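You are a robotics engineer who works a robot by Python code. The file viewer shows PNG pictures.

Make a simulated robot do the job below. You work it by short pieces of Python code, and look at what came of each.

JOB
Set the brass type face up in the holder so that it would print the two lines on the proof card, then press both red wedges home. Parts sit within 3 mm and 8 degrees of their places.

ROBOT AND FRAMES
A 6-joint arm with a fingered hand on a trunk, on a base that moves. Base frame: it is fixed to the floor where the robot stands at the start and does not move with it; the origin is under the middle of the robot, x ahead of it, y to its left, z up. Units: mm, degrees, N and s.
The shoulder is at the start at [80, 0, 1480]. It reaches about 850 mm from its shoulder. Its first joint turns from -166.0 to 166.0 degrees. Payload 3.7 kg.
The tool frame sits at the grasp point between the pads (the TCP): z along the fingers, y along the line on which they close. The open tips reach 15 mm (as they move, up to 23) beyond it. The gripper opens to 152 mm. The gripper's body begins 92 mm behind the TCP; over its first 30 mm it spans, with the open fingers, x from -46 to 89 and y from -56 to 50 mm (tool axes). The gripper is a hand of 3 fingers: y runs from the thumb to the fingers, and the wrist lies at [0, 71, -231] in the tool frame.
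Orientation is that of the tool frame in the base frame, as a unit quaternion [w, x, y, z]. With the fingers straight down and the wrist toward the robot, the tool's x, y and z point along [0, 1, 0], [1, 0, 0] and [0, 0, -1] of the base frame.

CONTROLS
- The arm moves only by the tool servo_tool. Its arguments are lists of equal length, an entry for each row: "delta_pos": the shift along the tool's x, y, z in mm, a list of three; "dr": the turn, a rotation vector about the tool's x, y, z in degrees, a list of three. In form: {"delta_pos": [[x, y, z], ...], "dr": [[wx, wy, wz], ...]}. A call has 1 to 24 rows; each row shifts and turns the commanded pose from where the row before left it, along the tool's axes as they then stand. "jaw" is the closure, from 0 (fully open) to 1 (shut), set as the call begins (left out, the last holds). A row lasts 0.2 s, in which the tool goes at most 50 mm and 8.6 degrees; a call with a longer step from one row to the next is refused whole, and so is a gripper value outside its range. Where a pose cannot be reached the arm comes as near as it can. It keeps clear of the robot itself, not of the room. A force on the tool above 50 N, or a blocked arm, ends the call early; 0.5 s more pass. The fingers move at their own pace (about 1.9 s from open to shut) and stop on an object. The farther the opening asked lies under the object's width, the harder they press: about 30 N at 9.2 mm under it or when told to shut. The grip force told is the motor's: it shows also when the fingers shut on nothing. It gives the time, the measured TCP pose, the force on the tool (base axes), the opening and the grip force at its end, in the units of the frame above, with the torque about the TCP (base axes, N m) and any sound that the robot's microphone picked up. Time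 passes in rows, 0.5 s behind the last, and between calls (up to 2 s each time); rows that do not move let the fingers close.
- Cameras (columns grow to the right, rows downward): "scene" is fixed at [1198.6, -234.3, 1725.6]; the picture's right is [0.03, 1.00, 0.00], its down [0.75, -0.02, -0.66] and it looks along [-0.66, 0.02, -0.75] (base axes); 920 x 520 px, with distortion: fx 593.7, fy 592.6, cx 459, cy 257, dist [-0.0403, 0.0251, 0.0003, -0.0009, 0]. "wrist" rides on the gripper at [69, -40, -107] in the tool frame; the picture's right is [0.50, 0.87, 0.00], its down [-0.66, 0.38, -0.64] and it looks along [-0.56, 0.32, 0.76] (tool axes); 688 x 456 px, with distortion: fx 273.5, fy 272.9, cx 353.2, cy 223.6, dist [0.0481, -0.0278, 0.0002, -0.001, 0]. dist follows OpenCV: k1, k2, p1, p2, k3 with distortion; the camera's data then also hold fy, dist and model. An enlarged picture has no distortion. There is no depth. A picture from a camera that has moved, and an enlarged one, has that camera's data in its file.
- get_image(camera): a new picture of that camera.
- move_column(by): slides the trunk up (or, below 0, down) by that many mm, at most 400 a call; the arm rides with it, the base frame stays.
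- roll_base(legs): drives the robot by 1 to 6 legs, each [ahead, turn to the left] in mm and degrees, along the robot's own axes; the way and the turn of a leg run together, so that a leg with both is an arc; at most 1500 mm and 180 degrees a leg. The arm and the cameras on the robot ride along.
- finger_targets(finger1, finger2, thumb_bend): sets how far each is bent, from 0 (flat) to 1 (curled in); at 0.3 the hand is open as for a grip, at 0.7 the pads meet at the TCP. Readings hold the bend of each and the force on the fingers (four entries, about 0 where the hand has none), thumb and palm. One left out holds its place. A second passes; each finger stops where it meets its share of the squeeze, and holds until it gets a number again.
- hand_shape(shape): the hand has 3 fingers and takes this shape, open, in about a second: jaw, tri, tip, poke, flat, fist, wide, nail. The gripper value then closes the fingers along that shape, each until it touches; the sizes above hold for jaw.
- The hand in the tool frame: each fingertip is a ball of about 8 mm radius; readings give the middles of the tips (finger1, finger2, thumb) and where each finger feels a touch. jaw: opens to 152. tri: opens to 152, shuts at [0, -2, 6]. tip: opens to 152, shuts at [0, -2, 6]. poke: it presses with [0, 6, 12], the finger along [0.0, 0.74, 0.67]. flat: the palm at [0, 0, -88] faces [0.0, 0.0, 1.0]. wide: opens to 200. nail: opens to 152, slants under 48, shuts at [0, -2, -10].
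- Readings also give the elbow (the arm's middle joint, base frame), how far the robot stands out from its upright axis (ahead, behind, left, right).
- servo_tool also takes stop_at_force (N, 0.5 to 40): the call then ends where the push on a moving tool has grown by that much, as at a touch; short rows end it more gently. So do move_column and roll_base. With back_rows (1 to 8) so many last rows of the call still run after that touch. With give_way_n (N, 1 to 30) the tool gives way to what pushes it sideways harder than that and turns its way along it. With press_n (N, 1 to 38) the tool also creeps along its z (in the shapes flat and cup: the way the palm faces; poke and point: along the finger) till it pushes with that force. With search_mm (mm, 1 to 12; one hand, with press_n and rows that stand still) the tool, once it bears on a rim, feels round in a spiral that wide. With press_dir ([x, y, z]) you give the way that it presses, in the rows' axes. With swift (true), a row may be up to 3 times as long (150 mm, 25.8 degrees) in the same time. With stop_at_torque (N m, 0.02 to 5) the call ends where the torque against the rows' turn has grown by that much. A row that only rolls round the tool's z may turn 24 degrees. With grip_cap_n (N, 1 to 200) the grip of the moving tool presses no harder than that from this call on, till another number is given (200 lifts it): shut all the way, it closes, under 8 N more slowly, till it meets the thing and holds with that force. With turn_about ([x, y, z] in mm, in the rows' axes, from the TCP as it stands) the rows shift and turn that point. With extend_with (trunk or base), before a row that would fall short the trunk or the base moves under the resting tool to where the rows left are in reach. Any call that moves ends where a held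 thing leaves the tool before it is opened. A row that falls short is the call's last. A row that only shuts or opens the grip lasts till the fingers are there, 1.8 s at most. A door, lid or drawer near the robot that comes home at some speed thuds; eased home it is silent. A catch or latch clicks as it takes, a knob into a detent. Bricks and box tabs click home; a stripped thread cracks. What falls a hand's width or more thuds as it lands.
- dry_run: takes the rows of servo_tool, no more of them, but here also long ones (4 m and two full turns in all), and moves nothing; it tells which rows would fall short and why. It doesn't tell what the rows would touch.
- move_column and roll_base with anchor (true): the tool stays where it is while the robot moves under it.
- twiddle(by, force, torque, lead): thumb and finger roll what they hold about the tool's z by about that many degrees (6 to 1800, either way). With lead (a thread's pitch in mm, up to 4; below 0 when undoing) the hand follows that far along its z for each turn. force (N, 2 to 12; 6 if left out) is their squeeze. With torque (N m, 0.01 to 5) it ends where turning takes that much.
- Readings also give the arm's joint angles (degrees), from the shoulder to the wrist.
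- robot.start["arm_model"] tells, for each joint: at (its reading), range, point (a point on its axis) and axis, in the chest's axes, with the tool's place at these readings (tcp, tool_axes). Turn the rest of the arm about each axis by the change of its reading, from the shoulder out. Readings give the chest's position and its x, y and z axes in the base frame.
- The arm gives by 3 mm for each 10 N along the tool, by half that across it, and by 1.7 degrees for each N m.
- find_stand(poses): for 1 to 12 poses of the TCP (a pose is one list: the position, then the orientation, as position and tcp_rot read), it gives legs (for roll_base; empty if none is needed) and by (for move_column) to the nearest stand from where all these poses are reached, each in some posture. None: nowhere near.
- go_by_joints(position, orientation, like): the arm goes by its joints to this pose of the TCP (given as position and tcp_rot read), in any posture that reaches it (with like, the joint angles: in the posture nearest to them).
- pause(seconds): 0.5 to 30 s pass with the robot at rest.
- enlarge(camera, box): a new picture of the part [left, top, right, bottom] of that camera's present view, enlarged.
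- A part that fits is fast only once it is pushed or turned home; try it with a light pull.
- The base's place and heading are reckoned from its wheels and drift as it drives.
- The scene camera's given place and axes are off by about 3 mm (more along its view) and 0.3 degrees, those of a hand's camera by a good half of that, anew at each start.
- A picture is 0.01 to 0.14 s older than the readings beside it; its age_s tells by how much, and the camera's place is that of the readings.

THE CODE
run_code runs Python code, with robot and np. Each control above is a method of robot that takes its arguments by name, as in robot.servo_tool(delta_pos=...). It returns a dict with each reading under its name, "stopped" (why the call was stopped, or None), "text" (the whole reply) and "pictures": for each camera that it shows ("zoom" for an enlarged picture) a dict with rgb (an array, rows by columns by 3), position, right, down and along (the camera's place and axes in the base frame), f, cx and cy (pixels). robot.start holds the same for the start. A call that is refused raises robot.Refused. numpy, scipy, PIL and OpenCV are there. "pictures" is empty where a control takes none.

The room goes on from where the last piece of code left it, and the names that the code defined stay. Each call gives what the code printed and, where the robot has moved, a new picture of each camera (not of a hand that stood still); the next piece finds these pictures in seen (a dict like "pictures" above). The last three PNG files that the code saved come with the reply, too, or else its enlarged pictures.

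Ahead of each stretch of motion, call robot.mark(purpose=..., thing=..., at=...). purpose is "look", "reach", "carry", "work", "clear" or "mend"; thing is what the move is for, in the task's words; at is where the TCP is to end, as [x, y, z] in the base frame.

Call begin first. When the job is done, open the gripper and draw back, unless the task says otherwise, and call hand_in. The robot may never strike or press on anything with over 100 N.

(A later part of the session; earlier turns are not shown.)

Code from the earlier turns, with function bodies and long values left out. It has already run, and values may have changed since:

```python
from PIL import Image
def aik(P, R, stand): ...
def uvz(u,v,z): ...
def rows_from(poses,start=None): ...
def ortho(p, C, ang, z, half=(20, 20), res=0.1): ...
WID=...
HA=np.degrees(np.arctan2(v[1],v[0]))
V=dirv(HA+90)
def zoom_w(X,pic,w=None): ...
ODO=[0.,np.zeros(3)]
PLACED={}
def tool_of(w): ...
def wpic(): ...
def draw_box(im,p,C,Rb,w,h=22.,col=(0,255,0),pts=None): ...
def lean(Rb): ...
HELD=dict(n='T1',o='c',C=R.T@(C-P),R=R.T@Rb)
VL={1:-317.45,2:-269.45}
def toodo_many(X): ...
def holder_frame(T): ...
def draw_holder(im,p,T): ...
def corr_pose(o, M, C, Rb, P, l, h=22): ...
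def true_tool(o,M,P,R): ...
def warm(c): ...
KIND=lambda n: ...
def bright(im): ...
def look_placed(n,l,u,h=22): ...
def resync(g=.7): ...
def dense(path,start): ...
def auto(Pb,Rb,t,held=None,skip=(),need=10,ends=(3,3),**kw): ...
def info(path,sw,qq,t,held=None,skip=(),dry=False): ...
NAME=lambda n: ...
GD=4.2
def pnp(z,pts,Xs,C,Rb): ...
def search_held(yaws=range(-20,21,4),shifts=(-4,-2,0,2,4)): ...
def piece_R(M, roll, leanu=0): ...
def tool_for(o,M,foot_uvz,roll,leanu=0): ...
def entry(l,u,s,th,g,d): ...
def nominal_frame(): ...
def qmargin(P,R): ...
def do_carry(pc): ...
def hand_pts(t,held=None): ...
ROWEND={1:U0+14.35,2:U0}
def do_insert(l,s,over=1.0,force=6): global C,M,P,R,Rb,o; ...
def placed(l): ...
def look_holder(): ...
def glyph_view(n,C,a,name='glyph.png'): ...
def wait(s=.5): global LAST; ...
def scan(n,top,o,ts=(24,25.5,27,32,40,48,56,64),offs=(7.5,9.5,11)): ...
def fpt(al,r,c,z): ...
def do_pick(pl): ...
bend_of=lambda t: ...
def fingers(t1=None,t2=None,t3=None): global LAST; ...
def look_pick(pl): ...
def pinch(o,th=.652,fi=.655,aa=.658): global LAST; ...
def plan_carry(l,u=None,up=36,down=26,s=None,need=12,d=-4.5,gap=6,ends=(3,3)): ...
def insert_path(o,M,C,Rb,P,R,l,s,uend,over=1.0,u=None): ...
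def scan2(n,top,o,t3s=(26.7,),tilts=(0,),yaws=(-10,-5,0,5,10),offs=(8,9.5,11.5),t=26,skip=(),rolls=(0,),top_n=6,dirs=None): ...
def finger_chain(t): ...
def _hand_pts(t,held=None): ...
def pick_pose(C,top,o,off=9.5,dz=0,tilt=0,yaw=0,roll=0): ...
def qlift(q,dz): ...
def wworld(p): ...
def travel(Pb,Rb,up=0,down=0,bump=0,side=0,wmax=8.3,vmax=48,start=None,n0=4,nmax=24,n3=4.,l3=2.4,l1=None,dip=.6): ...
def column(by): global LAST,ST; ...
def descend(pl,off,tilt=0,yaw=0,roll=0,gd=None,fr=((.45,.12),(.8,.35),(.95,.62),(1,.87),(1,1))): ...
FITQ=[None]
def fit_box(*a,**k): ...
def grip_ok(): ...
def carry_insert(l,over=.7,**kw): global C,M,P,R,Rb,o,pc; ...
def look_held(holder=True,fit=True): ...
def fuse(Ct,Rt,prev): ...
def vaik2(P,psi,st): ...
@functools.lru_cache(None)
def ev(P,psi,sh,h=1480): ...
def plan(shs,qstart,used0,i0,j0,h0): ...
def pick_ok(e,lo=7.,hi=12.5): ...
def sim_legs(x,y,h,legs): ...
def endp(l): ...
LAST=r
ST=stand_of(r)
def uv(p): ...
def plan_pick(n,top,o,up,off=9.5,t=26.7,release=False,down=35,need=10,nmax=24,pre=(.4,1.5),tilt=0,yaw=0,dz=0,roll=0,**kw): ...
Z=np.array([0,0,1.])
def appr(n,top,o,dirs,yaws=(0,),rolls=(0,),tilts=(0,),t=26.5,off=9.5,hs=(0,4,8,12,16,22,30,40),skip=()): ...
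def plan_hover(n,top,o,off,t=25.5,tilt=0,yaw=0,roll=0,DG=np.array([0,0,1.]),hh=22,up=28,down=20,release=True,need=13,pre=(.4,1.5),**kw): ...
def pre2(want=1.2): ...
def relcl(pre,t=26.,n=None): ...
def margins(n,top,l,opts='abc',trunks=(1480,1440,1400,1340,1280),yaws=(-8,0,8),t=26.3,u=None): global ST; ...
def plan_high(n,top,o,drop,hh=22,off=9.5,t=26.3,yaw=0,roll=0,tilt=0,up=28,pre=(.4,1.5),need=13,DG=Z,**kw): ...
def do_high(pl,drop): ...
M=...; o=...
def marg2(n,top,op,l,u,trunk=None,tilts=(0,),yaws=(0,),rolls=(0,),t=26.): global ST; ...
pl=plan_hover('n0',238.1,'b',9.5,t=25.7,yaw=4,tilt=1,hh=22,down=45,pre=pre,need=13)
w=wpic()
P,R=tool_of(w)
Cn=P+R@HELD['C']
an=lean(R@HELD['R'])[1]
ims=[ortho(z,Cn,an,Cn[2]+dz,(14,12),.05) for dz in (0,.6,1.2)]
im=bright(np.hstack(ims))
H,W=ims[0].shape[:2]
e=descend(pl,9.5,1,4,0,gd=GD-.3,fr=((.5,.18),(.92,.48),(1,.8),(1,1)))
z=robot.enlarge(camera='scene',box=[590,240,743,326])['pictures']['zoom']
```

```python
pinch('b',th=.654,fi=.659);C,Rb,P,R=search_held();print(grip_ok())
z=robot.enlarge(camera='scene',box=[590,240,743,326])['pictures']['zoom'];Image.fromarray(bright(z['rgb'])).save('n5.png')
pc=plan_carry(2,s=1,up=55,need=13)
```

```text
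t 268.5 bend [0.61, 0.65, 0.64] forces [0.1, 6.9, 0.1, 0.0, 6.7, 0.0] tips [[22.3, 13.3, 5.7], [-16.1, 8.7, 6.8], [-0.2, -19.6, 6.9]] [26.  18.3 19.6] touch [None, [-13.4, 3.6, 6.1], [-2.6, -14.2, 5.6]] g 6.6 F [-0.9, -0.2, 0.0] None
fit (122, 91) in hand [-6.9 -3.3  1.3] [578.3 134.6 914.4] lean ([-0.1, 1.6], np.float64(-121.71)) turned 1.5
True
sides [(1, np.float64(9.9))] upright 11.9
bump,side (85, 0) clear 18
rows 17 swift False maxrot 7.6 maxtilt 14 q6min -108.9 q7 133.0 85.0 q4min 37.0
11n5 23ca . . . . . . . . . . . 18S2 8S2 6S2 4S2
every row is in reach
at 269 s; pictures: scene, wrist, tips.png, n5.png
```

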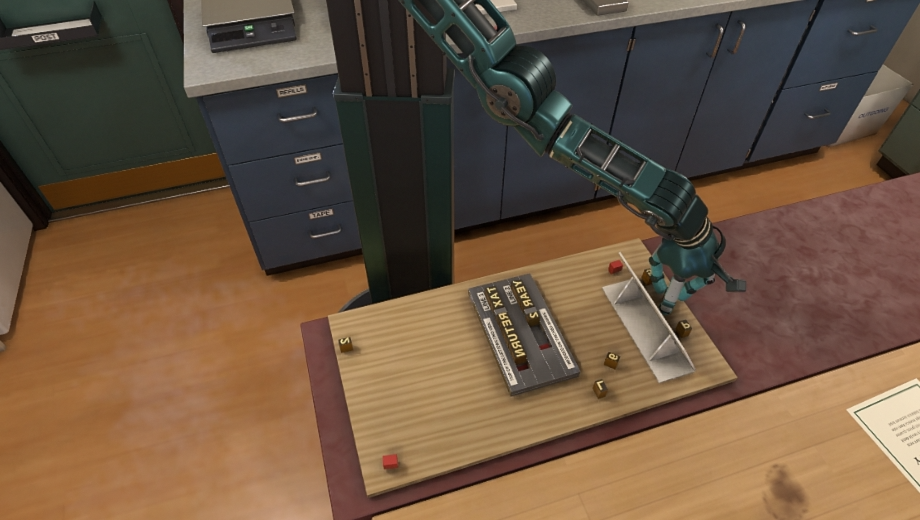

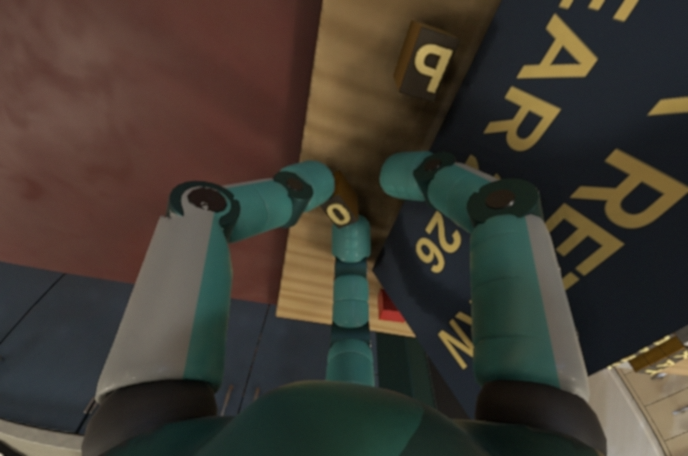

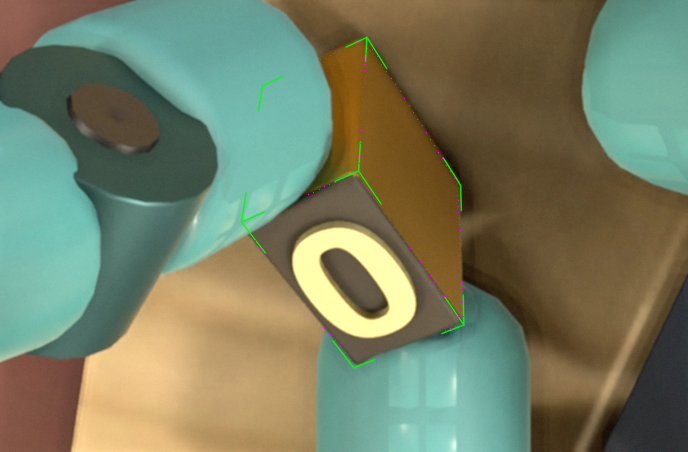

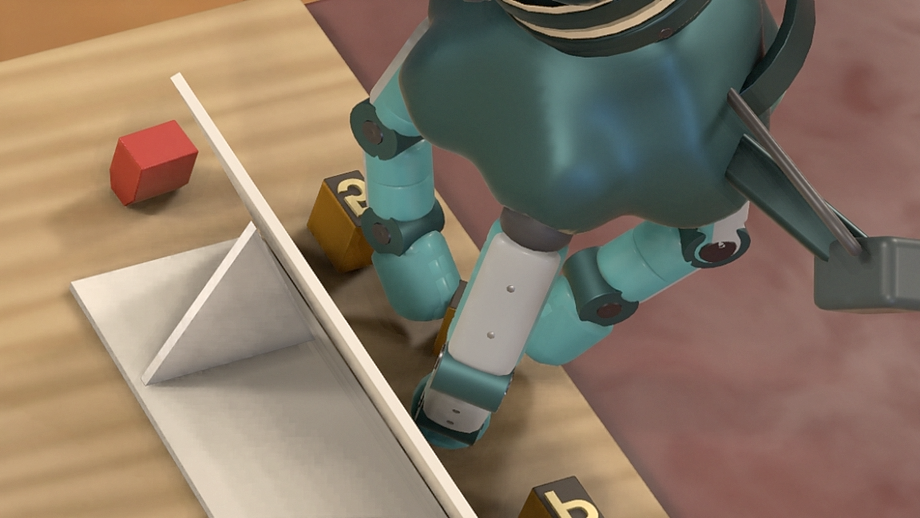

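```python
print(carry_insert(2,s=1,up=55,need=13,gap=7));look_holder()
```

```text
sides [(1, np.float64(10.0))] upright 12.0
bump,side (85, 0) clear 18
rows 17 swift False maxrot 7.6 maxtilt 14 q6min -108.8 q7 133.0 85.0 q4min 37.0
11n5 23ca . . . . . . . . . . . 18S2 9S2 7S2 5ho
every row is in reach
t 272.2 P [652.3 -99.1 935.7] err [ 0.2  1.3 -1.4] rot err [-0.02, 0.06, -0.13] psi -41.9 F [-0.4, -0.4, -0.7] w 23.6 g 6.6 q [-40.1, 26.8, 0.0, 67.0, 30.9, -104.7, 84.8] stop None
[0.0, 6.7, 0.0, 0.0, 6.8, 0.0] [26.  18.3 19. ]
cam-tool [652.24, -99.43, 937.11] vs cmd [0.18, 0.93, 0.05] [-0.02, 0.04, -0.14]
holder [-2.31, -1.77, -0.01, 0.01, -0.24, 0.16] n 323 inl 250 mad 0.29
fit (122, 81) raw [-7.  -3.4  1.5] in hand [-6.8 -3.4  1.3] top uvz [599.32, -265.43, 935.75] foot [599.34, -268.16, 913.92] lean,yaw ([0.0, -7.1], np.float64(-89.72))
zf 900.4 slide 10.9 qmargin 10.2
t 275.3 P [ 645.7 -105.2  925.6] err [0. 0. 0.] rot err [0.0, 0.0, 0.0] psi -42.4 F [1.2, -2.8, 0.8] w 25.6 g 3.0 q [-36.0, 23.4, 0.0, 69.2, 37.1, -103.6, 79.8] stop stopped in row 13: the held thing left the tool; the commanded pose is now the measured one
[0.0, 4.5, 0.0, 0.0, 2.0, 0.1] [26.  16.9 20.7]
cam-tool [646.38, -105.7, 925.76] vs cmd [0.68, -0.5, 0.16] [0.23, -0.01, -0.04]
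holder [-2.66, -2.07, 0.27, 0.27, -0.17, 0.23] n 373 inl 280 mad 0.32
fit (70, 48) raw [  0.3  -6.3 -10.2] in hand [-5.5 -3.5 -2.1] top uvz [593.54, -268.62, 927.37] foot [594.15, -267.26, 905.42] lean,yaw ([1.5, 3.6], np.float64(-92.06))
wanted u 589.1500000000001
True
at 275 s; pictures: scene, wrist, hover.png, tips.png, holder.png
```

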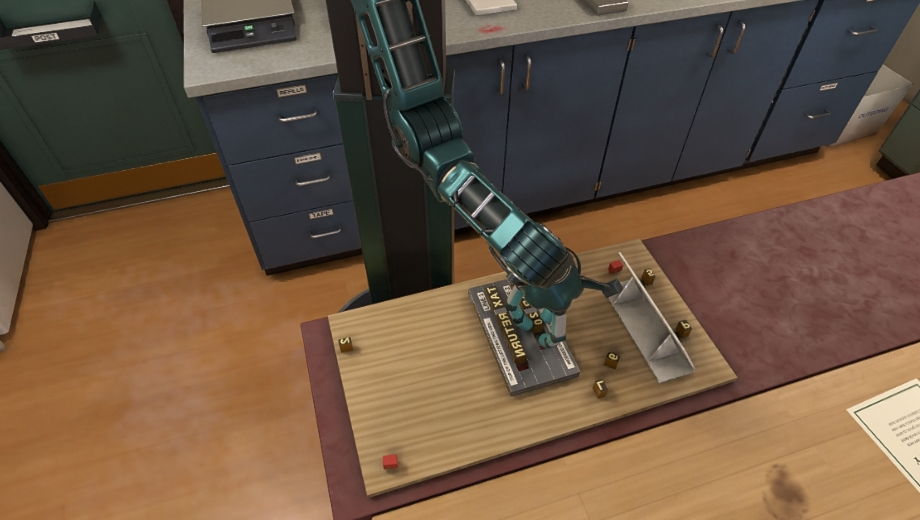

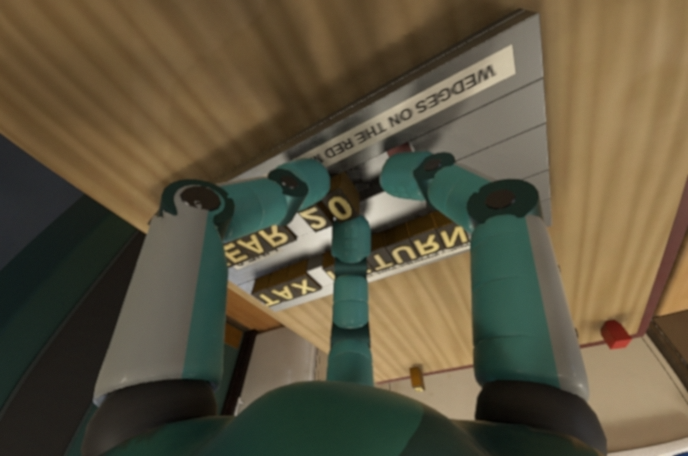

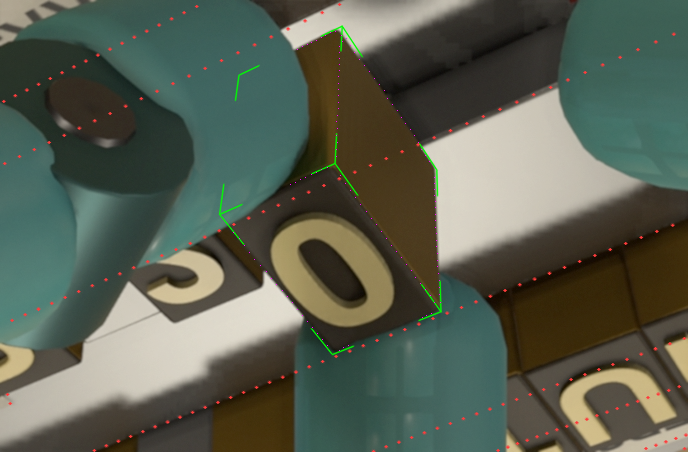

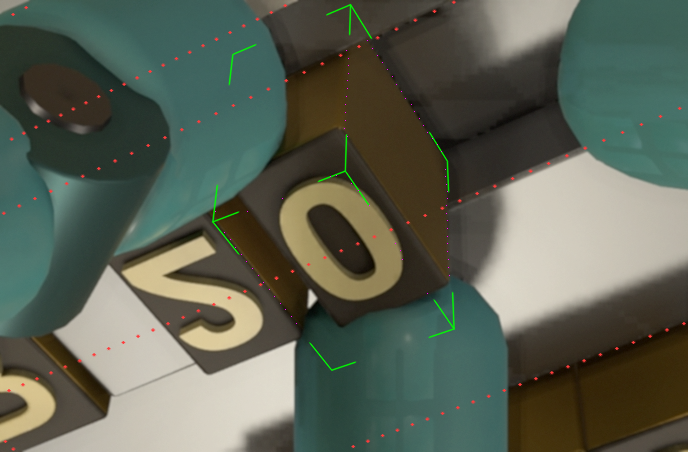

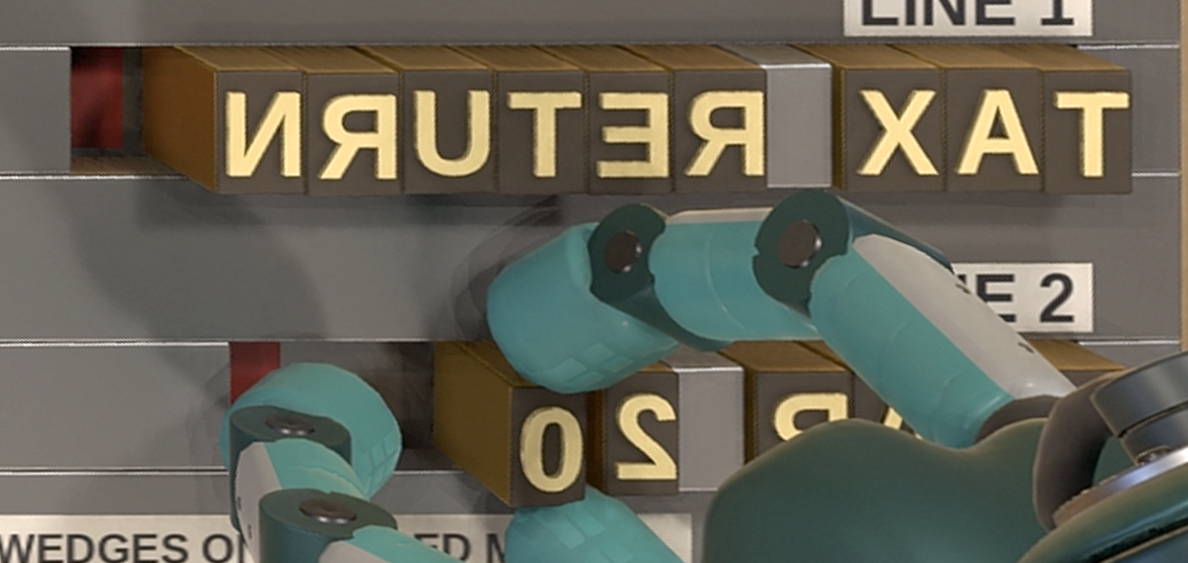

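```python
print(LAST['text'])
w=wpic();P,R=tool_of(w)
z=zoom_w(o+M@[594,VL[2],918],w,125);res=[]
for du in (592,594,596):
  for dz in (920.5,923,925.5):
    for ro in (0,5):
        C0=o+M@[du,VL[2]+ro*.2,dz];out=fit_box(z,C0,piece_R(M,ro,0),11.9,22,prior=(2,6),kind='type',rngs=(10,6,4,3));res.append(out)
res.sort(key=lambda r:-r[2][1])
for C_,R_,q,pts in res[:5]: print(q,(M.T@(C_-o)).round(2),(M.T@(C_+R_@[0,0,-22]-o)).round(2),lean(M.T@R_),(R.T@(C_-P)).round(1))
C_,R_,q,pts=res[0];im=bright(z['rgb']);draw_box(im,z,C_,R_,11.9,22,pts=pts);Image.fromarray(im).save('tips.png')
print([ (M.T@(P+R@np.array(t)-o)).round(1).tolist() for t in LAST['fingertips']],[None if t is None else (M.T@(P+R@np.array(t)-o)).round(1).tolist() for t in LAST['touch']])
zz=robot.enlarge(camera='scene',box=[480,295,600,363])['pictures']['zoom'];Image.fromarray(bright(zz['rgb'])).save('s.png')
```

```text
time: 275.3
position: [645.7, -105.2, 925.6]
tcp_rot: [0.022, 0.915, 0.403, -0.01]
force: [1.2, -2.8, 0.8]
wrist_torque: [-0.03, 0.02, -0.02]
gripper_width: 25.6
finger_force: 3.0
shape: fingers
bend: [0.61, 0.66, 0.62]
finger forces: [0.0, 4.5, 0.0, 0.0, 2.0, 0.1]
fingertips: [[22.3, 13.3, 5.7], [-15.1, 7.7, 6.0], [0.1, -20.7, 5.4]]
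touch: [-, [-11.3, 2.3, 5.9], [-3.3, -15.6, 4.9]]
joint angles: [-36.0, 23.4, 0.0, 69.2, 37.1, -103.6, 79.8]
elbow: [473.2, -275.9, 1178.8]
joints allow a turn about the tool's z of: [90.0, -30.0]
trunk travel left (down, up): [-840.0, 0.0]
robot x, y, heading: [248.5, -360.9, -4.9]
stands out: [490.0, 268.0, 400.0, 304.0]
chest position: [249.2, -358.0, 1480.4]
chest axes: [[0.9963, -0.0854, -0.0003], [0.0854, 0.9963, 0.0005], [0.0003, -0.0005, 1.0]]
stops so far: 1
stopped in row 13: the held thing left the tool; the commanded pose is now the measured one
(103, 81) [ 594.8 -266.9  924. ] [ 594.  -268.3  902.1] ([-2.1, -3.7], np.float64(-88.88)) [-3.4 -4.4  1.1]
(103, 80) [ 594.8 -267.   924. ] [ 594.  -268.4  902. ] ([-2.1, -3.8], np.float64(-89.0)) [-3.4 -4.4  1.2]
(103, 80) [ 594.8 -266.9  924. ] [ 594.  -268.4  902. ] ([-2.1, -3.7], np.float64(-88.86)) [-3.4 -4.4  1.2]
(100, 69) [ 594.8 -267.3  924. ] [ 594.  -268.5  902. ] ([-2.0, -3.0], np.float64(-89.5)) [-3.6 -4.1  1.2]
(94, 66) [ 590.3 -272.6  915.4] [ 591.5 -275.8  893.7] ([2.8, -8.6], np.float64(-86.82)) [-9.9 -2.3 10.1]
[[625.9, -268.6, 919.0], [591.2, -283.6, 920.0], [589.1, -251.5, 919.1]] [None, [591.5, -277.0, 919.8], [588.9, -257.6, 919.9]]
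at 275 s; pictures: tips.png, s.png
```

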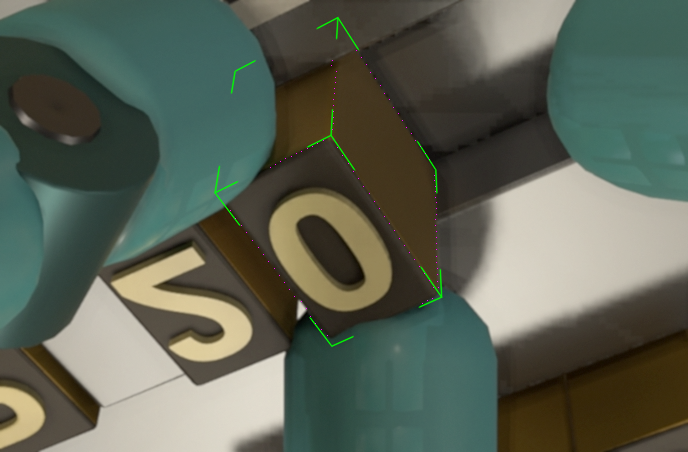

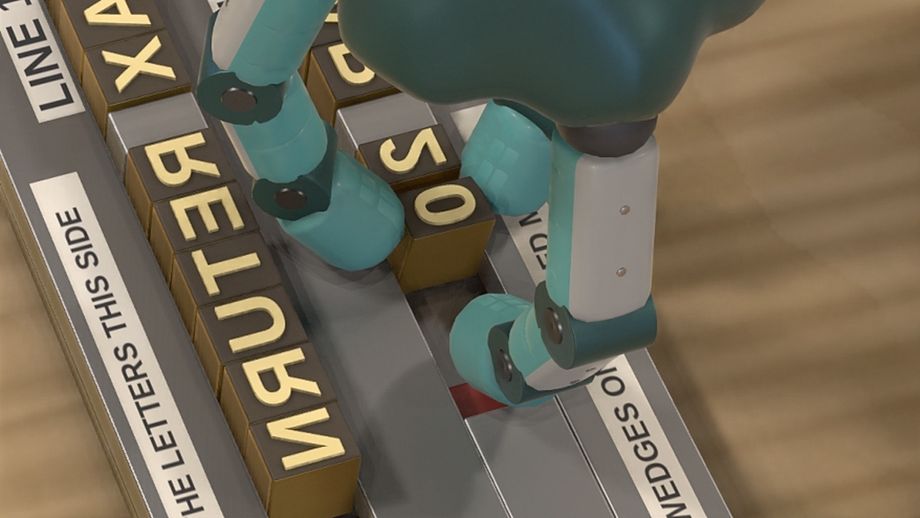

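```python
PLACED['n0']=(uvz(594.5,VL[2],920),HA-90);ROWEND[2]+=WID['n0'];print(ROWEND)
marg2('S1',-75.1,'c',2,610,tilts=(-12,-6,0,6),rolls=(0,),yaws=(-8,0,8))
marg2('S1',-75.1,'a',2,610,tilts=(0,),rolls=(0,),yaws=(-8,0,8))
for tr in (1420,1390,1360): 
    marg2('S1',-75.1,'a',2,610,trunk=tr,yaws=(0,8));marg2('n6',61.2,'a',2,614,trunk=tr,yaws=(-8,-4,0));marg2('n6',61.2,'c',2,614,trunk=tr,yaws=(-8,0,8))
marg2('n6',61.2,'c',2,614,yaws=(-8,0,8),tilts=(-10,0))
```

```text
{1: 645.0, 2: 595.1}
S1 c tilt -12 roll 0  y-8: 11/153W1 q7 -70 y0: 16/152W1 q7 -76 y8: 20/152W1 q7 -82 | place -1 [(1, 'T2')]
S1 c tilt -6 roll 0  y-8: 7/146W1 q7 -72 y0: 11/146W1 q7 -78 y8: 16/146W1 q7 -84 | place -1 [(2, 'U')]
S1 c tilt 0 roll 0  y-8: 4/139W1 q7 -74 y0: 8/138W1 q7 -80 y8: 12/139W1 q7 -86 | place 0 [(2, 'U')]
S1 c tilt 6 roll 0  y-8: 2/132W1 q7 -75 y0: 6/131W1 q7 -81 y8: 10/131W1 q7 -88 | place -0 [(2, 'U')]
S1 a tilt 0 roll 0  y-8: 13/139W1 q7 159 y0: 23/138W1 q7 149 y8: 32/139W1 q7 140 | place 22 [(2, 'U')]
S1 a tilt 0 roll 0  y0: 19/138W1 q7 153 y8: 27/139W1 q7 145 | place 18 [(2, 'U')]
n6 a tilt 0 roll 0  y-8: -2/7ca q7 67 y-4: -8/9ca q7 64 y0: -13/12ca q7 61 | place 18 [(2, 'U')]
n6 c tilt 0 roll 0  y-8: 22/7ca q7 -150 y0: 11/12ca q7 -161 y8: 1/19ca q7 -171 | place -13 [(2, 'U')]
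S1 a tilt 0 roll 0  y0: 17/138W1 q7 155 y8: 24/139W1 q7 148 | place 16 [(2, 'U')]
n6 a tilt 0 roll 0  y-8: 17/7ca q7 76 y-4: 12/9ca q7 72 y0: 6/12ca q7 67 | place 16 [(2, 'U')]
n6 c tilt 0 roll 0  y-8: 19/7ca q7 -153 y0: 10/12ca q7 -162 y8: 0/19ca q7 -172 | place -19 [(2, 'U')]
S1 a tilt 0 roll 0  y0: 14/138W1 q7 158 y8: 22/139W1 q7 150 | place 14 [(2, 'U')]
n6 a tilt 0 roll 0  y-8: 12/7ca q7 82 y-4: 11/9ca q7 78 y0: 10/12ca q7 73 | place 14 [(2, 'U')]
n6 c tilt 0 roll 0  y-8: 18/7ca q7 -154 y0: 9/12ca q7 -163 y8: -0/19ca q7 -172 | place -24 [(2, 'U')]
n6 c tilt -10 roll 0  y-8: 19/13ca q7 -153 y0: 7/19ca q7 -165 y8: -5/18ho q7 -177 | place -0 [(1, 'U')]
n6 c tilt 0 roll 0  y-8: 27/7ca q7 -145 y0: 15/12ca q7 -157 y8: 3/19ca q7 -169 | place 1 [(2, 'U')]
at 275 s; pictures: none, as the robot has not moved
```

```python
print([ (j['range']) for j in robot.start['arm_model']['joints']] if 'joints' in robot.start['arm_model'] else robot.start['arm_model'])
o0,M0=nominal_frame()
for u in (601,608,615,622):
  for ti in (-10,0,8):
    s=''
    for ro,dz in ((8.5,14),(8.5,4),(0,0),(-8.5,4),(-8.5,14)):
        Pp,Rp=pick_pose(o0+M0@[u,VL[2],922+dz],HA-90+ODO[0],'c',8,2,ti,0,ro);s+=f' {aik(Pp,Rp,ST)[0][5]:.1f}'
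    print(u,ti,s)
```

```text
{'at': [63.69, 68.47, 0.0, 32.74, -39.65, -115.17, -76.68], 'range': [[-164.0, 164.0], [-66.0, 124.0], [0.0, 0.0], [2.0, 147.0], [-164.0, 164.0], [-115.0, 55.0], [-172.0, 172.0]], 'point': [[80.0, 0.3, 98.3], [80.0, 0.3, 0.1], [122.2, -85.1, -37.5], [226.4, -295.9, -92.5], [265.8, -375.6, -110.6], [343.2, -532.1, -76.0], [298.2, -532.3, -129.7]], 'axis': [[0.0, -0.0002, -1.0], [-0.8964, -0.4432, 0.0001], [0.0, 0.0, 0.0], [-0.8964, -0.4432, 0.0001], [0.4348, -0.8793, 0.1945], [-0.7451, -0.23, 0.626], [-0.6426, -0.0036, -0.7662]], 'slides': [False, False, False, False, False, False, False], 'tcp': [272.6, -532.9, -306.6], 'tool_axes': [[-0.002, 1.0, -0.003], [1.0, 0.002, 0.0002], [0.0002, -0.003, -1.0]]}
601 -10  -118.5 -116.5 -117.4 -118.9 -121.0
601 0  -120.1 -117.8 -117.1 -115.6 -119.0
601 8  -117.9 -114.8 -105.0 -111.1 -111.8
608 -10  -117.7 -115.6 -116.4 -117.6 -119.9
608 0  -118.9 -116.5 -115.5 -112.5 -116.7
608 8  -115.8 -112.4 -105.2 -111.2 -111.9
615 -10  -116.8 -114.7 -115.3 -116.3 -118.6
615 0  -117.6 -115.2 -113.6 -105.4 -113.6
615 8  -113.4 -109.3 -105.4 -111.4 -112.1
622 -10  -115.9 -113.8 -114.2 -114.9 -117.3
622 0  -116.2 -113.7 -111.4 -105.5 -106.2
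622 8  -110.2 -103.5 -105.6 -111.5 -112.2
at 275 s; pictures: none, as the robot has not moved
```

```python
ODO[1]=np.array([-4.0,-11.7,.3])
pre=(.2*V+.3*Z,.8*V+1.8*Z);relcl(pre)
pl=plan_pick('S1',-75.1,'a',up=28,release=True,t=26.5,off=9.5,yaw=3,dz=.3,pre=pre)
if pl['ok'] and min(pl['cl'])>=2:
    e=do_pick(pl);look_holder();print(e,pick_ok(e))
```

```text
line1 [(4, 'T2'), (4, 'T2'), (6, 'T2')] all [(3, 'S2'), (3, 'S2'), (3, 'S2')]
bump,side (12, 0) clear 14
rows 24 swift False maxrot 8.1 maxtilt 8 q6min -108.5 q7 81.0 145.0 q4min 72.0
2ho 3S2 7S2 19S2 19n0 17n0 18T2 14U 19R1 . . . . . . . . . 23S1 23S1 19S1 9S1 3S1 3S1
every row is in reach
t 281.1 P [ 672.2 -414.8  916. ] err [ 0.5  1.1 -0.6] rot err [-0.07, -0.09, 0.35] psi -162.4 F [-0.8, 0.0, -0.4] w 36.1 g 0.0 q [9.6, -2.5, 0.0, 102.2, 21.8, -65.9, 145.2] stop None
[[23.1, 12.8, 5.3], [-22.8, 13.0, 6.2], [0.0, -27.0, 5.5]] [0.6, 0.61, 0.61] [0.0, 0.0, 0.1, 0.1, 0.1, 0.0]
cam-tool [673.27, -415.03, 916.62] vs cmd [1.6, 0.85, 0.02] [-0.16, -0.04, 0.16]
rect [ 0.8 -0.3  0. ] [12.12, 19.92, 5.47] box (161, 132) dz 0.12 scale 1.0025 yaw err -3.3 off 10.59 side 1.22 top in tool z 2.47
(np.float64(10.590936193572821), np.float64(1.2216242542633335), np.float64(2.4720366713229396)) True
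at 281 s; pictures: scene, wrist, pick.png, holder.png
```

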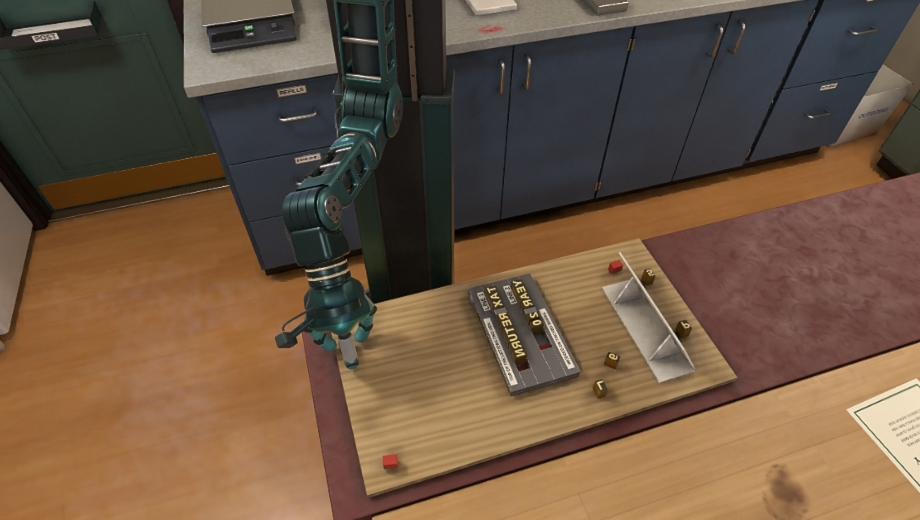

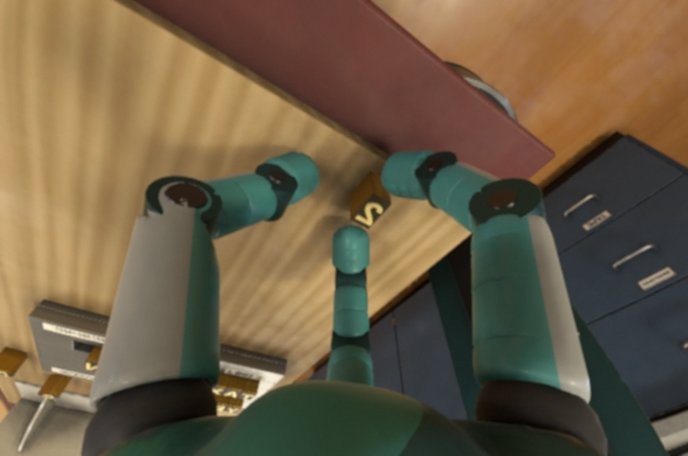

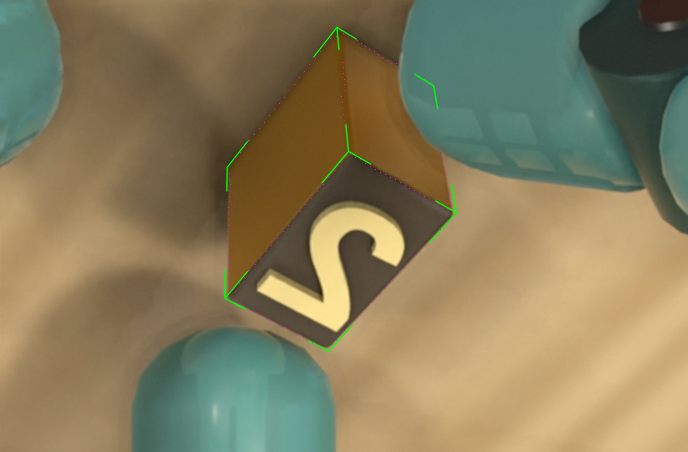

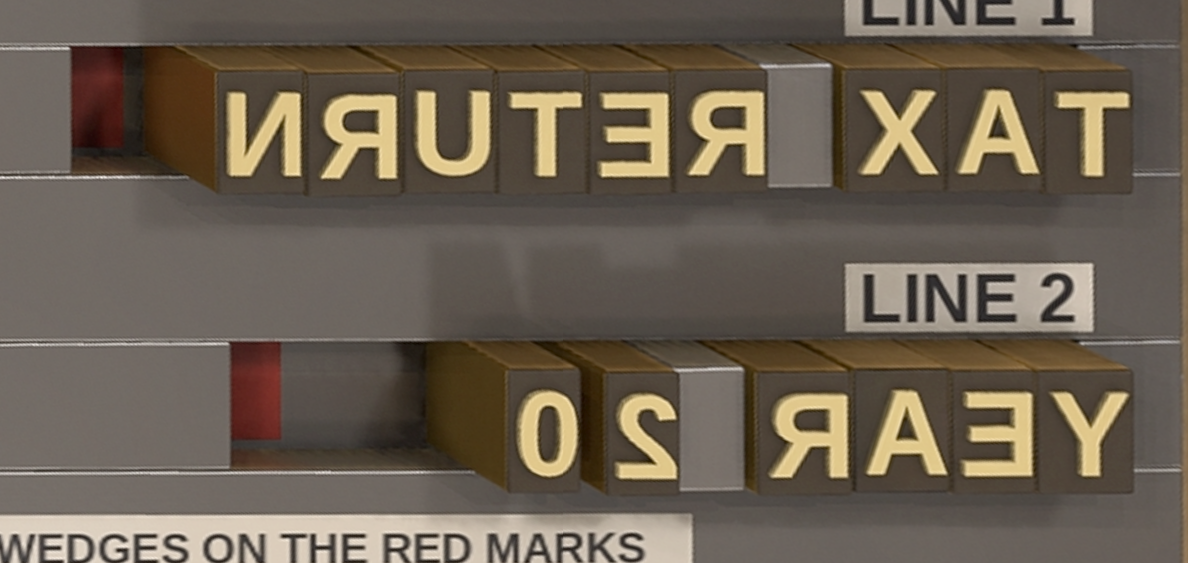

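```python
PLACED['n0']=(uvz(593.05,VL[2],920),HA-90)
pinch('a');C,Rb,P,R=search_held();print(grip_ok())
pc=plan_carry(2,s=1,gap=10)
```

```text
t 282.4 bend [0.65, 0.64, 0.61] forces [6.3, 6.3, 0.0, 0.0, 0.0, 0.0] tips [[15.8, 9.4, 5.9], [-15.6, 8.9, 6.8], [0.6, -25.9, 6.0]] [18.4 18.  25.9] touch [[10.2, 8.2, 5.7], [-9.9, 9.4, 7.5], None] g 6.0 F [0.2, -0.9, 0.7] None
fit (112, 95) in hand [-0.8  9.   2.6] [ 664.6 -417.   913.7] lean ([0.1, -1.0], np.float64(-73.38)) turned 2.4
True
sides [(1, np.float64(21.9))] upright 20.3
bump,side (0, 0) clear 12
rows 23 swift True maxrot 23.5 maxtilt 51 q6min -95.3 q7 146.0 -150.0 q4min 86.0
. . . . . . . . . . . . . . 22N . 14n0 12n0 15n0 15n0 8n0 6n0 5ho
every row is in reach
at 282 s; pictures: scene, wrist, tips.png
```

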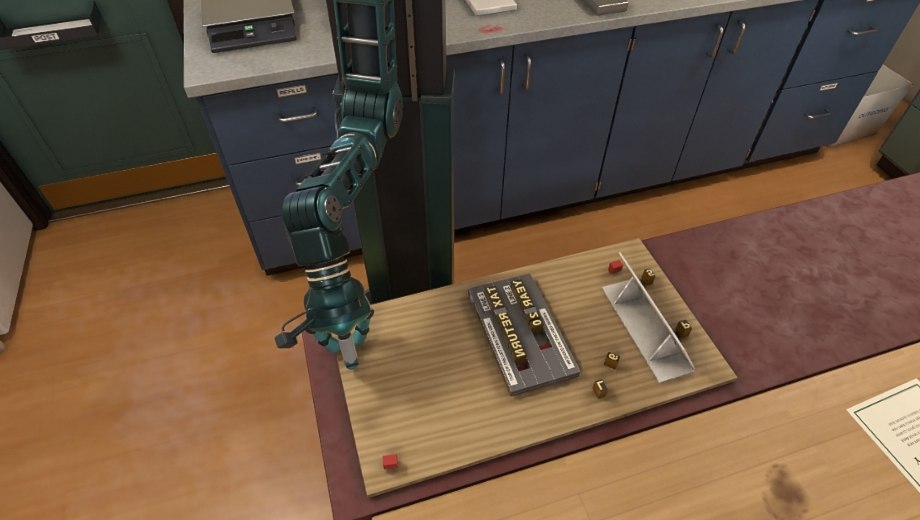

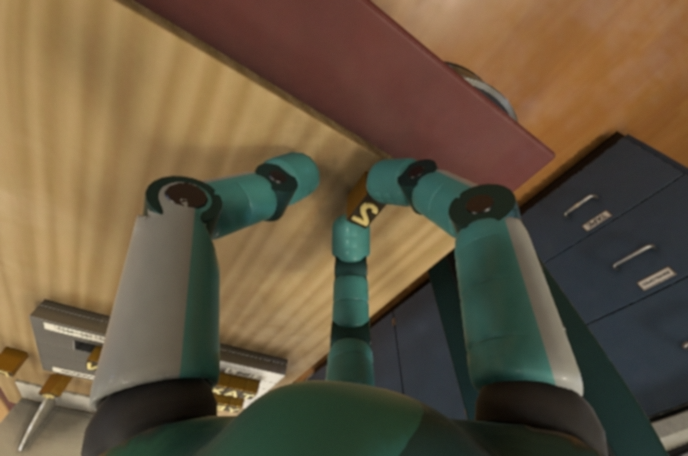

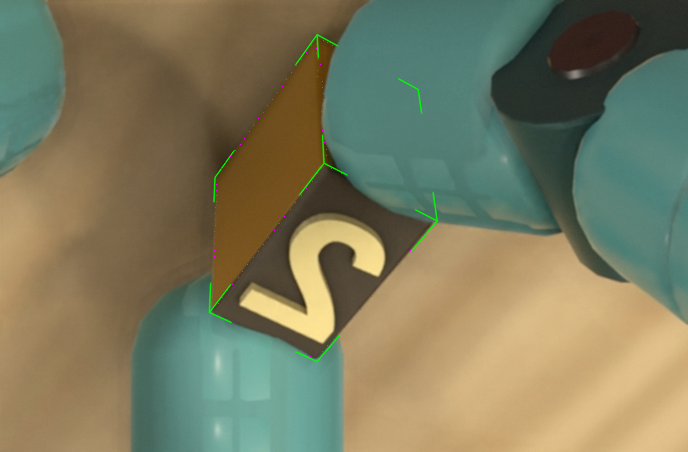

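```python
pc=plan_carry(2,s=1,gap=10,need=22,up=45,down=34,ends=(3,4))
dp,dr=rows_from(pc['path']);print(np.linalg.norm(dp,axis=1).round(0),np.linalg.norm(dr,axis=1).round(0));print([round(p[2]) for p,r in pc['path']])
```

```text
sides [(1, np.float64(21.9))] upright 20.3
bump,side (12, 0) clear 23
rows 23 swift True maxrot 23.4 maxtilt 55 q6min -96.0 q7 146.0 -150.0 q4min 86.0
. . . . . . . . . . . . . . . . . 23n0 24n0 21n0 11n0 6n0 5ho
every row is in reach
[ 9. 18. 15.  9. 15. 24. 32. 39. 46. 50. 52. 52. 50. 45. 38. 30. 19.  9.  5.  5. 11. 12.  5.] [ 0.  0.  3. 12. 20. 23. 23. 23. 23. 23. 23. 23. 23. 23. 23. 23. 23. 23. 18.  9.  2.  0.  0.]
[926, 944, 959, 961, 965, 975, 987, 998, 1007, 1013, 1015, 1014, 1009, 1001, 991, 981, 972, 968, 969, 966, 955, 944, 939]
at 282 s; pictures: scene, wrist
```

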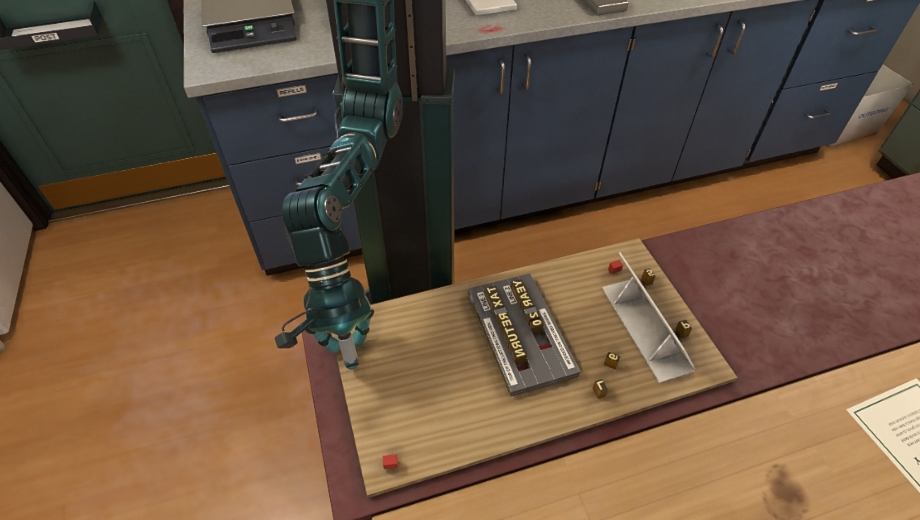

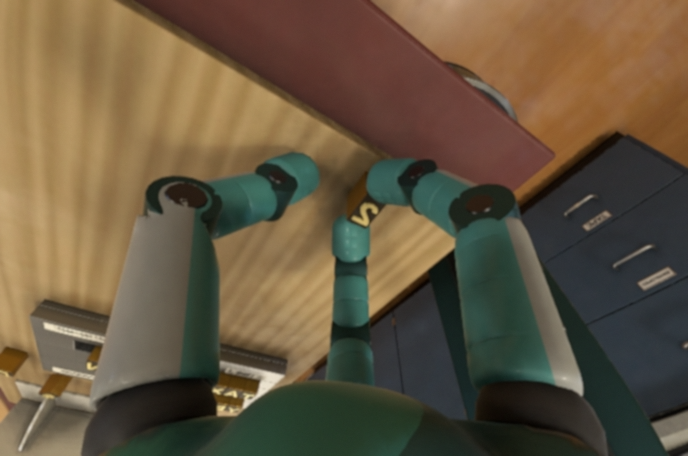

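```python
if pc['ok'] and min(pc['cl'])>=3:
    c0=HELD['C'].copy();o,M,C,Rb,P,R=do_carry(pc);print(FITQ,HELD['C']-c0)
```

```text
t 287.4 P [668.  -97.1 939.3] err [1.1 0.6 0.6] rot err [0.32, 0.04, -0.58] psi -164.2 F [0.2, 0.4, 0.0] w 23.4 g 6.2 q [-51.2, 14.3, 0.0, 85.6, -26.0, -68.6, -149.5] stop None
[6.2, 6.2, 0.0, 0.1, 0.0, 0.0] [17.6 19.7 25.9]
cam-tool [669.45, -97.67, 940.0] vs cmd [2.53, 0.05, 1.33] [0.19, -0.11, -0.49]
holder [-0.16, -0.52, 0.74, -0.04, -0.08, 0.16] n 380 inl 279 mad 0.2
fit (108, 87) raw [-2.1 10.2  3.9] in hand [-1.4  9.7  2.9] top uvz [613.23, -267.06, 935.95] foot [614.46, -271.17, 914.37] lean,yaw ([2.9, -10.8], np.float64(-88.14))
[(108, 87)] [-0.6  0.7  0.3]
at 287 s; pictures: scene, wrist, tips.png
```

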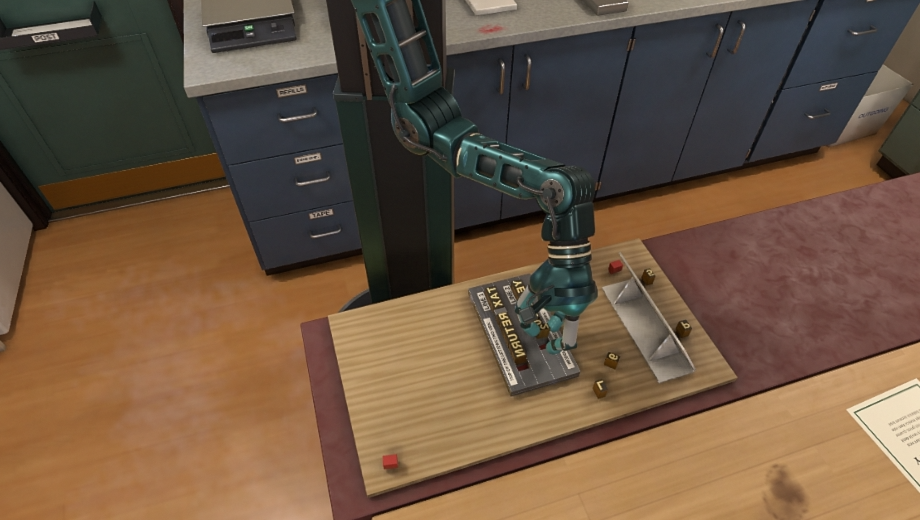

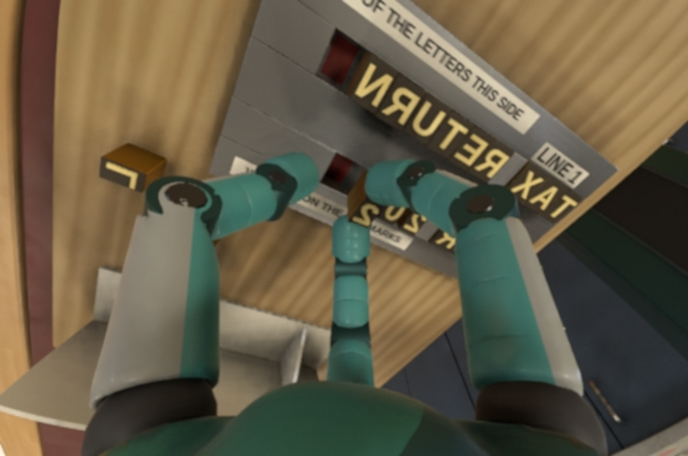

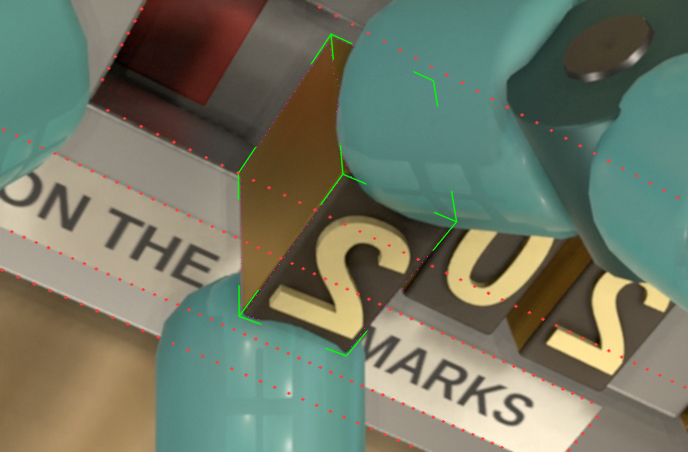

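```python
do_insert(2,1,over=.7);look_holder()
```

```text
zf 900.6 slide 14.0 qmargin 20.4
t 290.5 P [ 655.6 -103.3  925.2] err [0.  1.  0.6] rot err [-0.11, -0.46, -0.28] psi -165.7 F [2.0, 1.5, 2.7] w 25.6 g 5.2 q [-45.4, 10.5, 0.0, 88.9, -14.6, -65.1, -150.7] stop None
[3.3, 4.1, 0.0, 0.0, 2.5, 0.0] [19.6 18.4 26.9]
cam-tool [658.23, -102.89, 924.6] vs cmd [2.64, 1.38, 0.04] [-0.15, -0.45, -0.21]
holder [-0.31, 0.5, -0.64, -0.1, -0.11, 0.07] n 352 inl 278 mad 0.3
fit (55, 39) raw [0.2 8.9 0.3] in hand [-0.3  9.3  1.1] top uvz [601.29, -270.54, 924.34] foot [602.31, -268.76, 902.44] lean,yaw ([2.6, 4.7], np.float64(-90.96))
wanted u 601.15
at 291 s; pictures: scene, wrist, tips.png, holder.png
```

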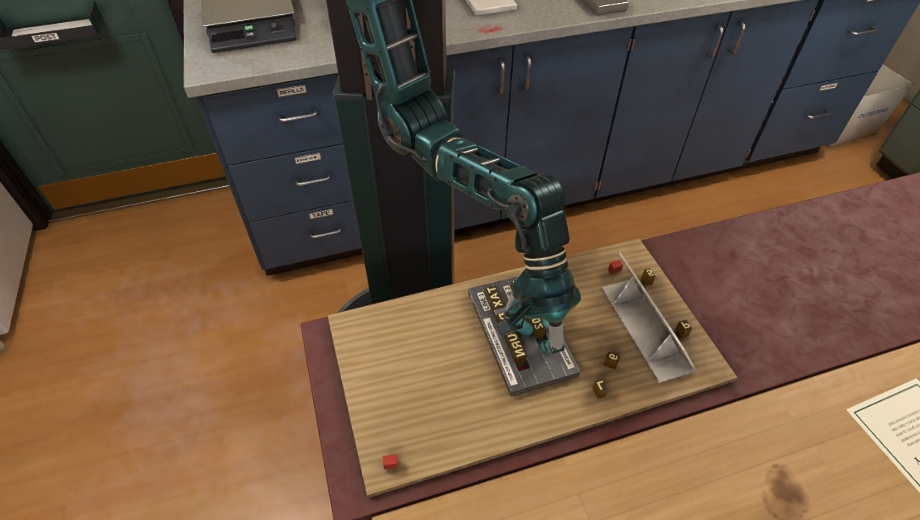

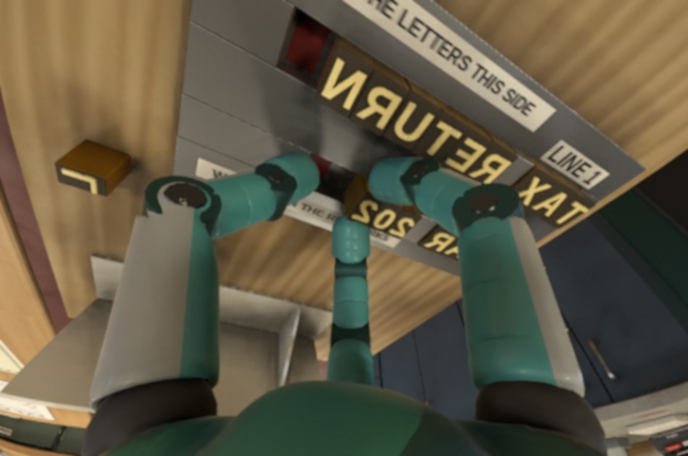

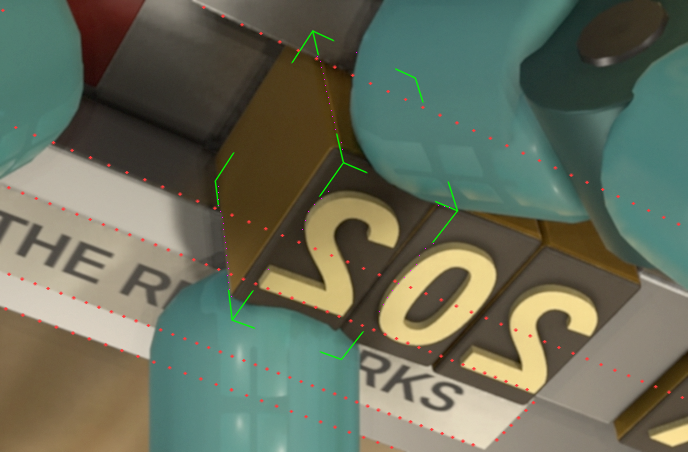

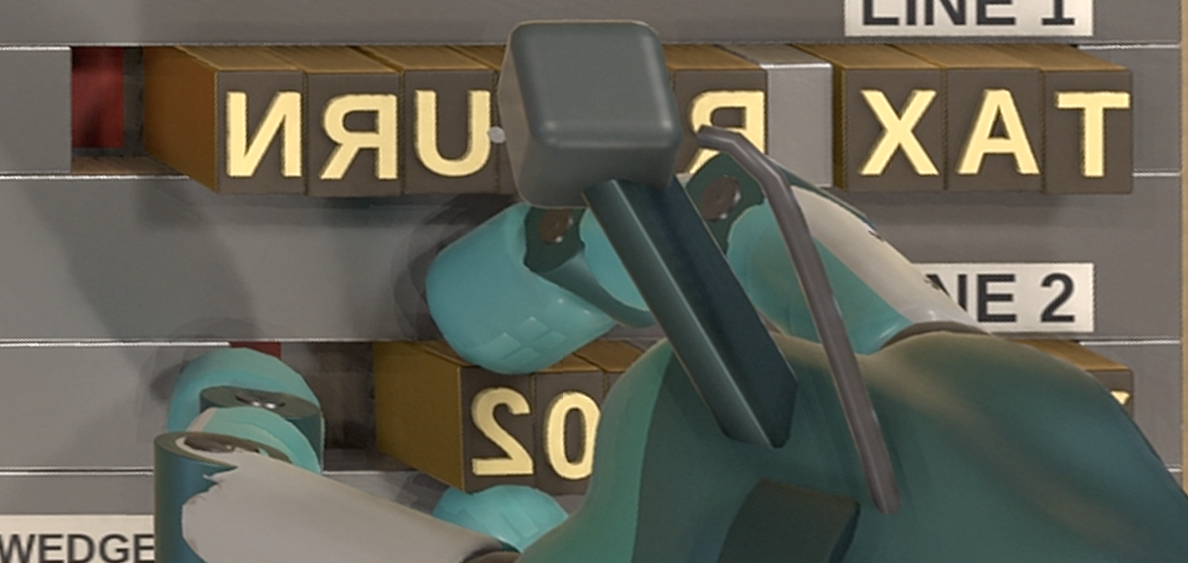

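```python
PLACED['n0']=(uvz(589.15,VL[2],920),HA-90);placed(2);print(ROWEND)
scan2('n6',61.2,'a',t3s=(26.3,),t=26.3,yaws=(-6,-3,0),offs=(9.5,),top_n=3)
marg2('n6',61.2,'a',2,618,trunk=1385,yaws=(-6,-3,0))
pre=pre2();pre=(pre[0]+.7*Z,pre[1]+.5*Z);relcl(pre)
pl=plan_high('n6',61.2,'a',95,yaw=-3,pre=pre,need=18)
```

```text
{1: 645.0, 2: 607.2}
n6 (13, 26.3, 0, 0, 0, 9.5, np.float64(-54.0), [(19, 'card'), (15, 'card'), (13, 'card'), (13, 'card'), (16, 'card')])
n6 (11, 26.3, 0, 0, -3, 9.5, np.float64(-50.1), [(17, 'card'), (14, 'card'), (11, 'card'), (11, 'card'), (14, 'card')])
n6 (9, 26.3, 0, 0, -6, 9.5, np.float64(-46.2), [(16, 'card'), (12, 'card'), (9, 'card'), (9, 'card'), (13, 'card')])
n6 a tilt 0 roll 0  y-6: 17/8ca q7 76 y-3: 15/10ca q7 72 y0: 11/12ca q7 69 | place 16 [(2, 'U')]
dv 2.5
line1 [(1, 'T2'), (2, 'T2'), (5, 'T2')] all [(1, 'T2'), (2, 'T2'), (2, 'n0')]
bump,side (25, 0) clear 18
rows 23 swift True maxrot 15.3 maxtilt 51 q6min -104.2 q7 -151.0 77.0 q4min 42.0
2ho 1n0 6n0 18n0 19n0 22S2 . . . . . 24ca 24ca . . . . . . . . . .
every row is in reach
column [(54, 'card'), (45, 'card'), (38, 'card'), (29, 'card'), (24, 'card'), (21, 'card'), (14, 'card'), (10, 'card')]
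at 291 s; pictures: scene, wrist
```

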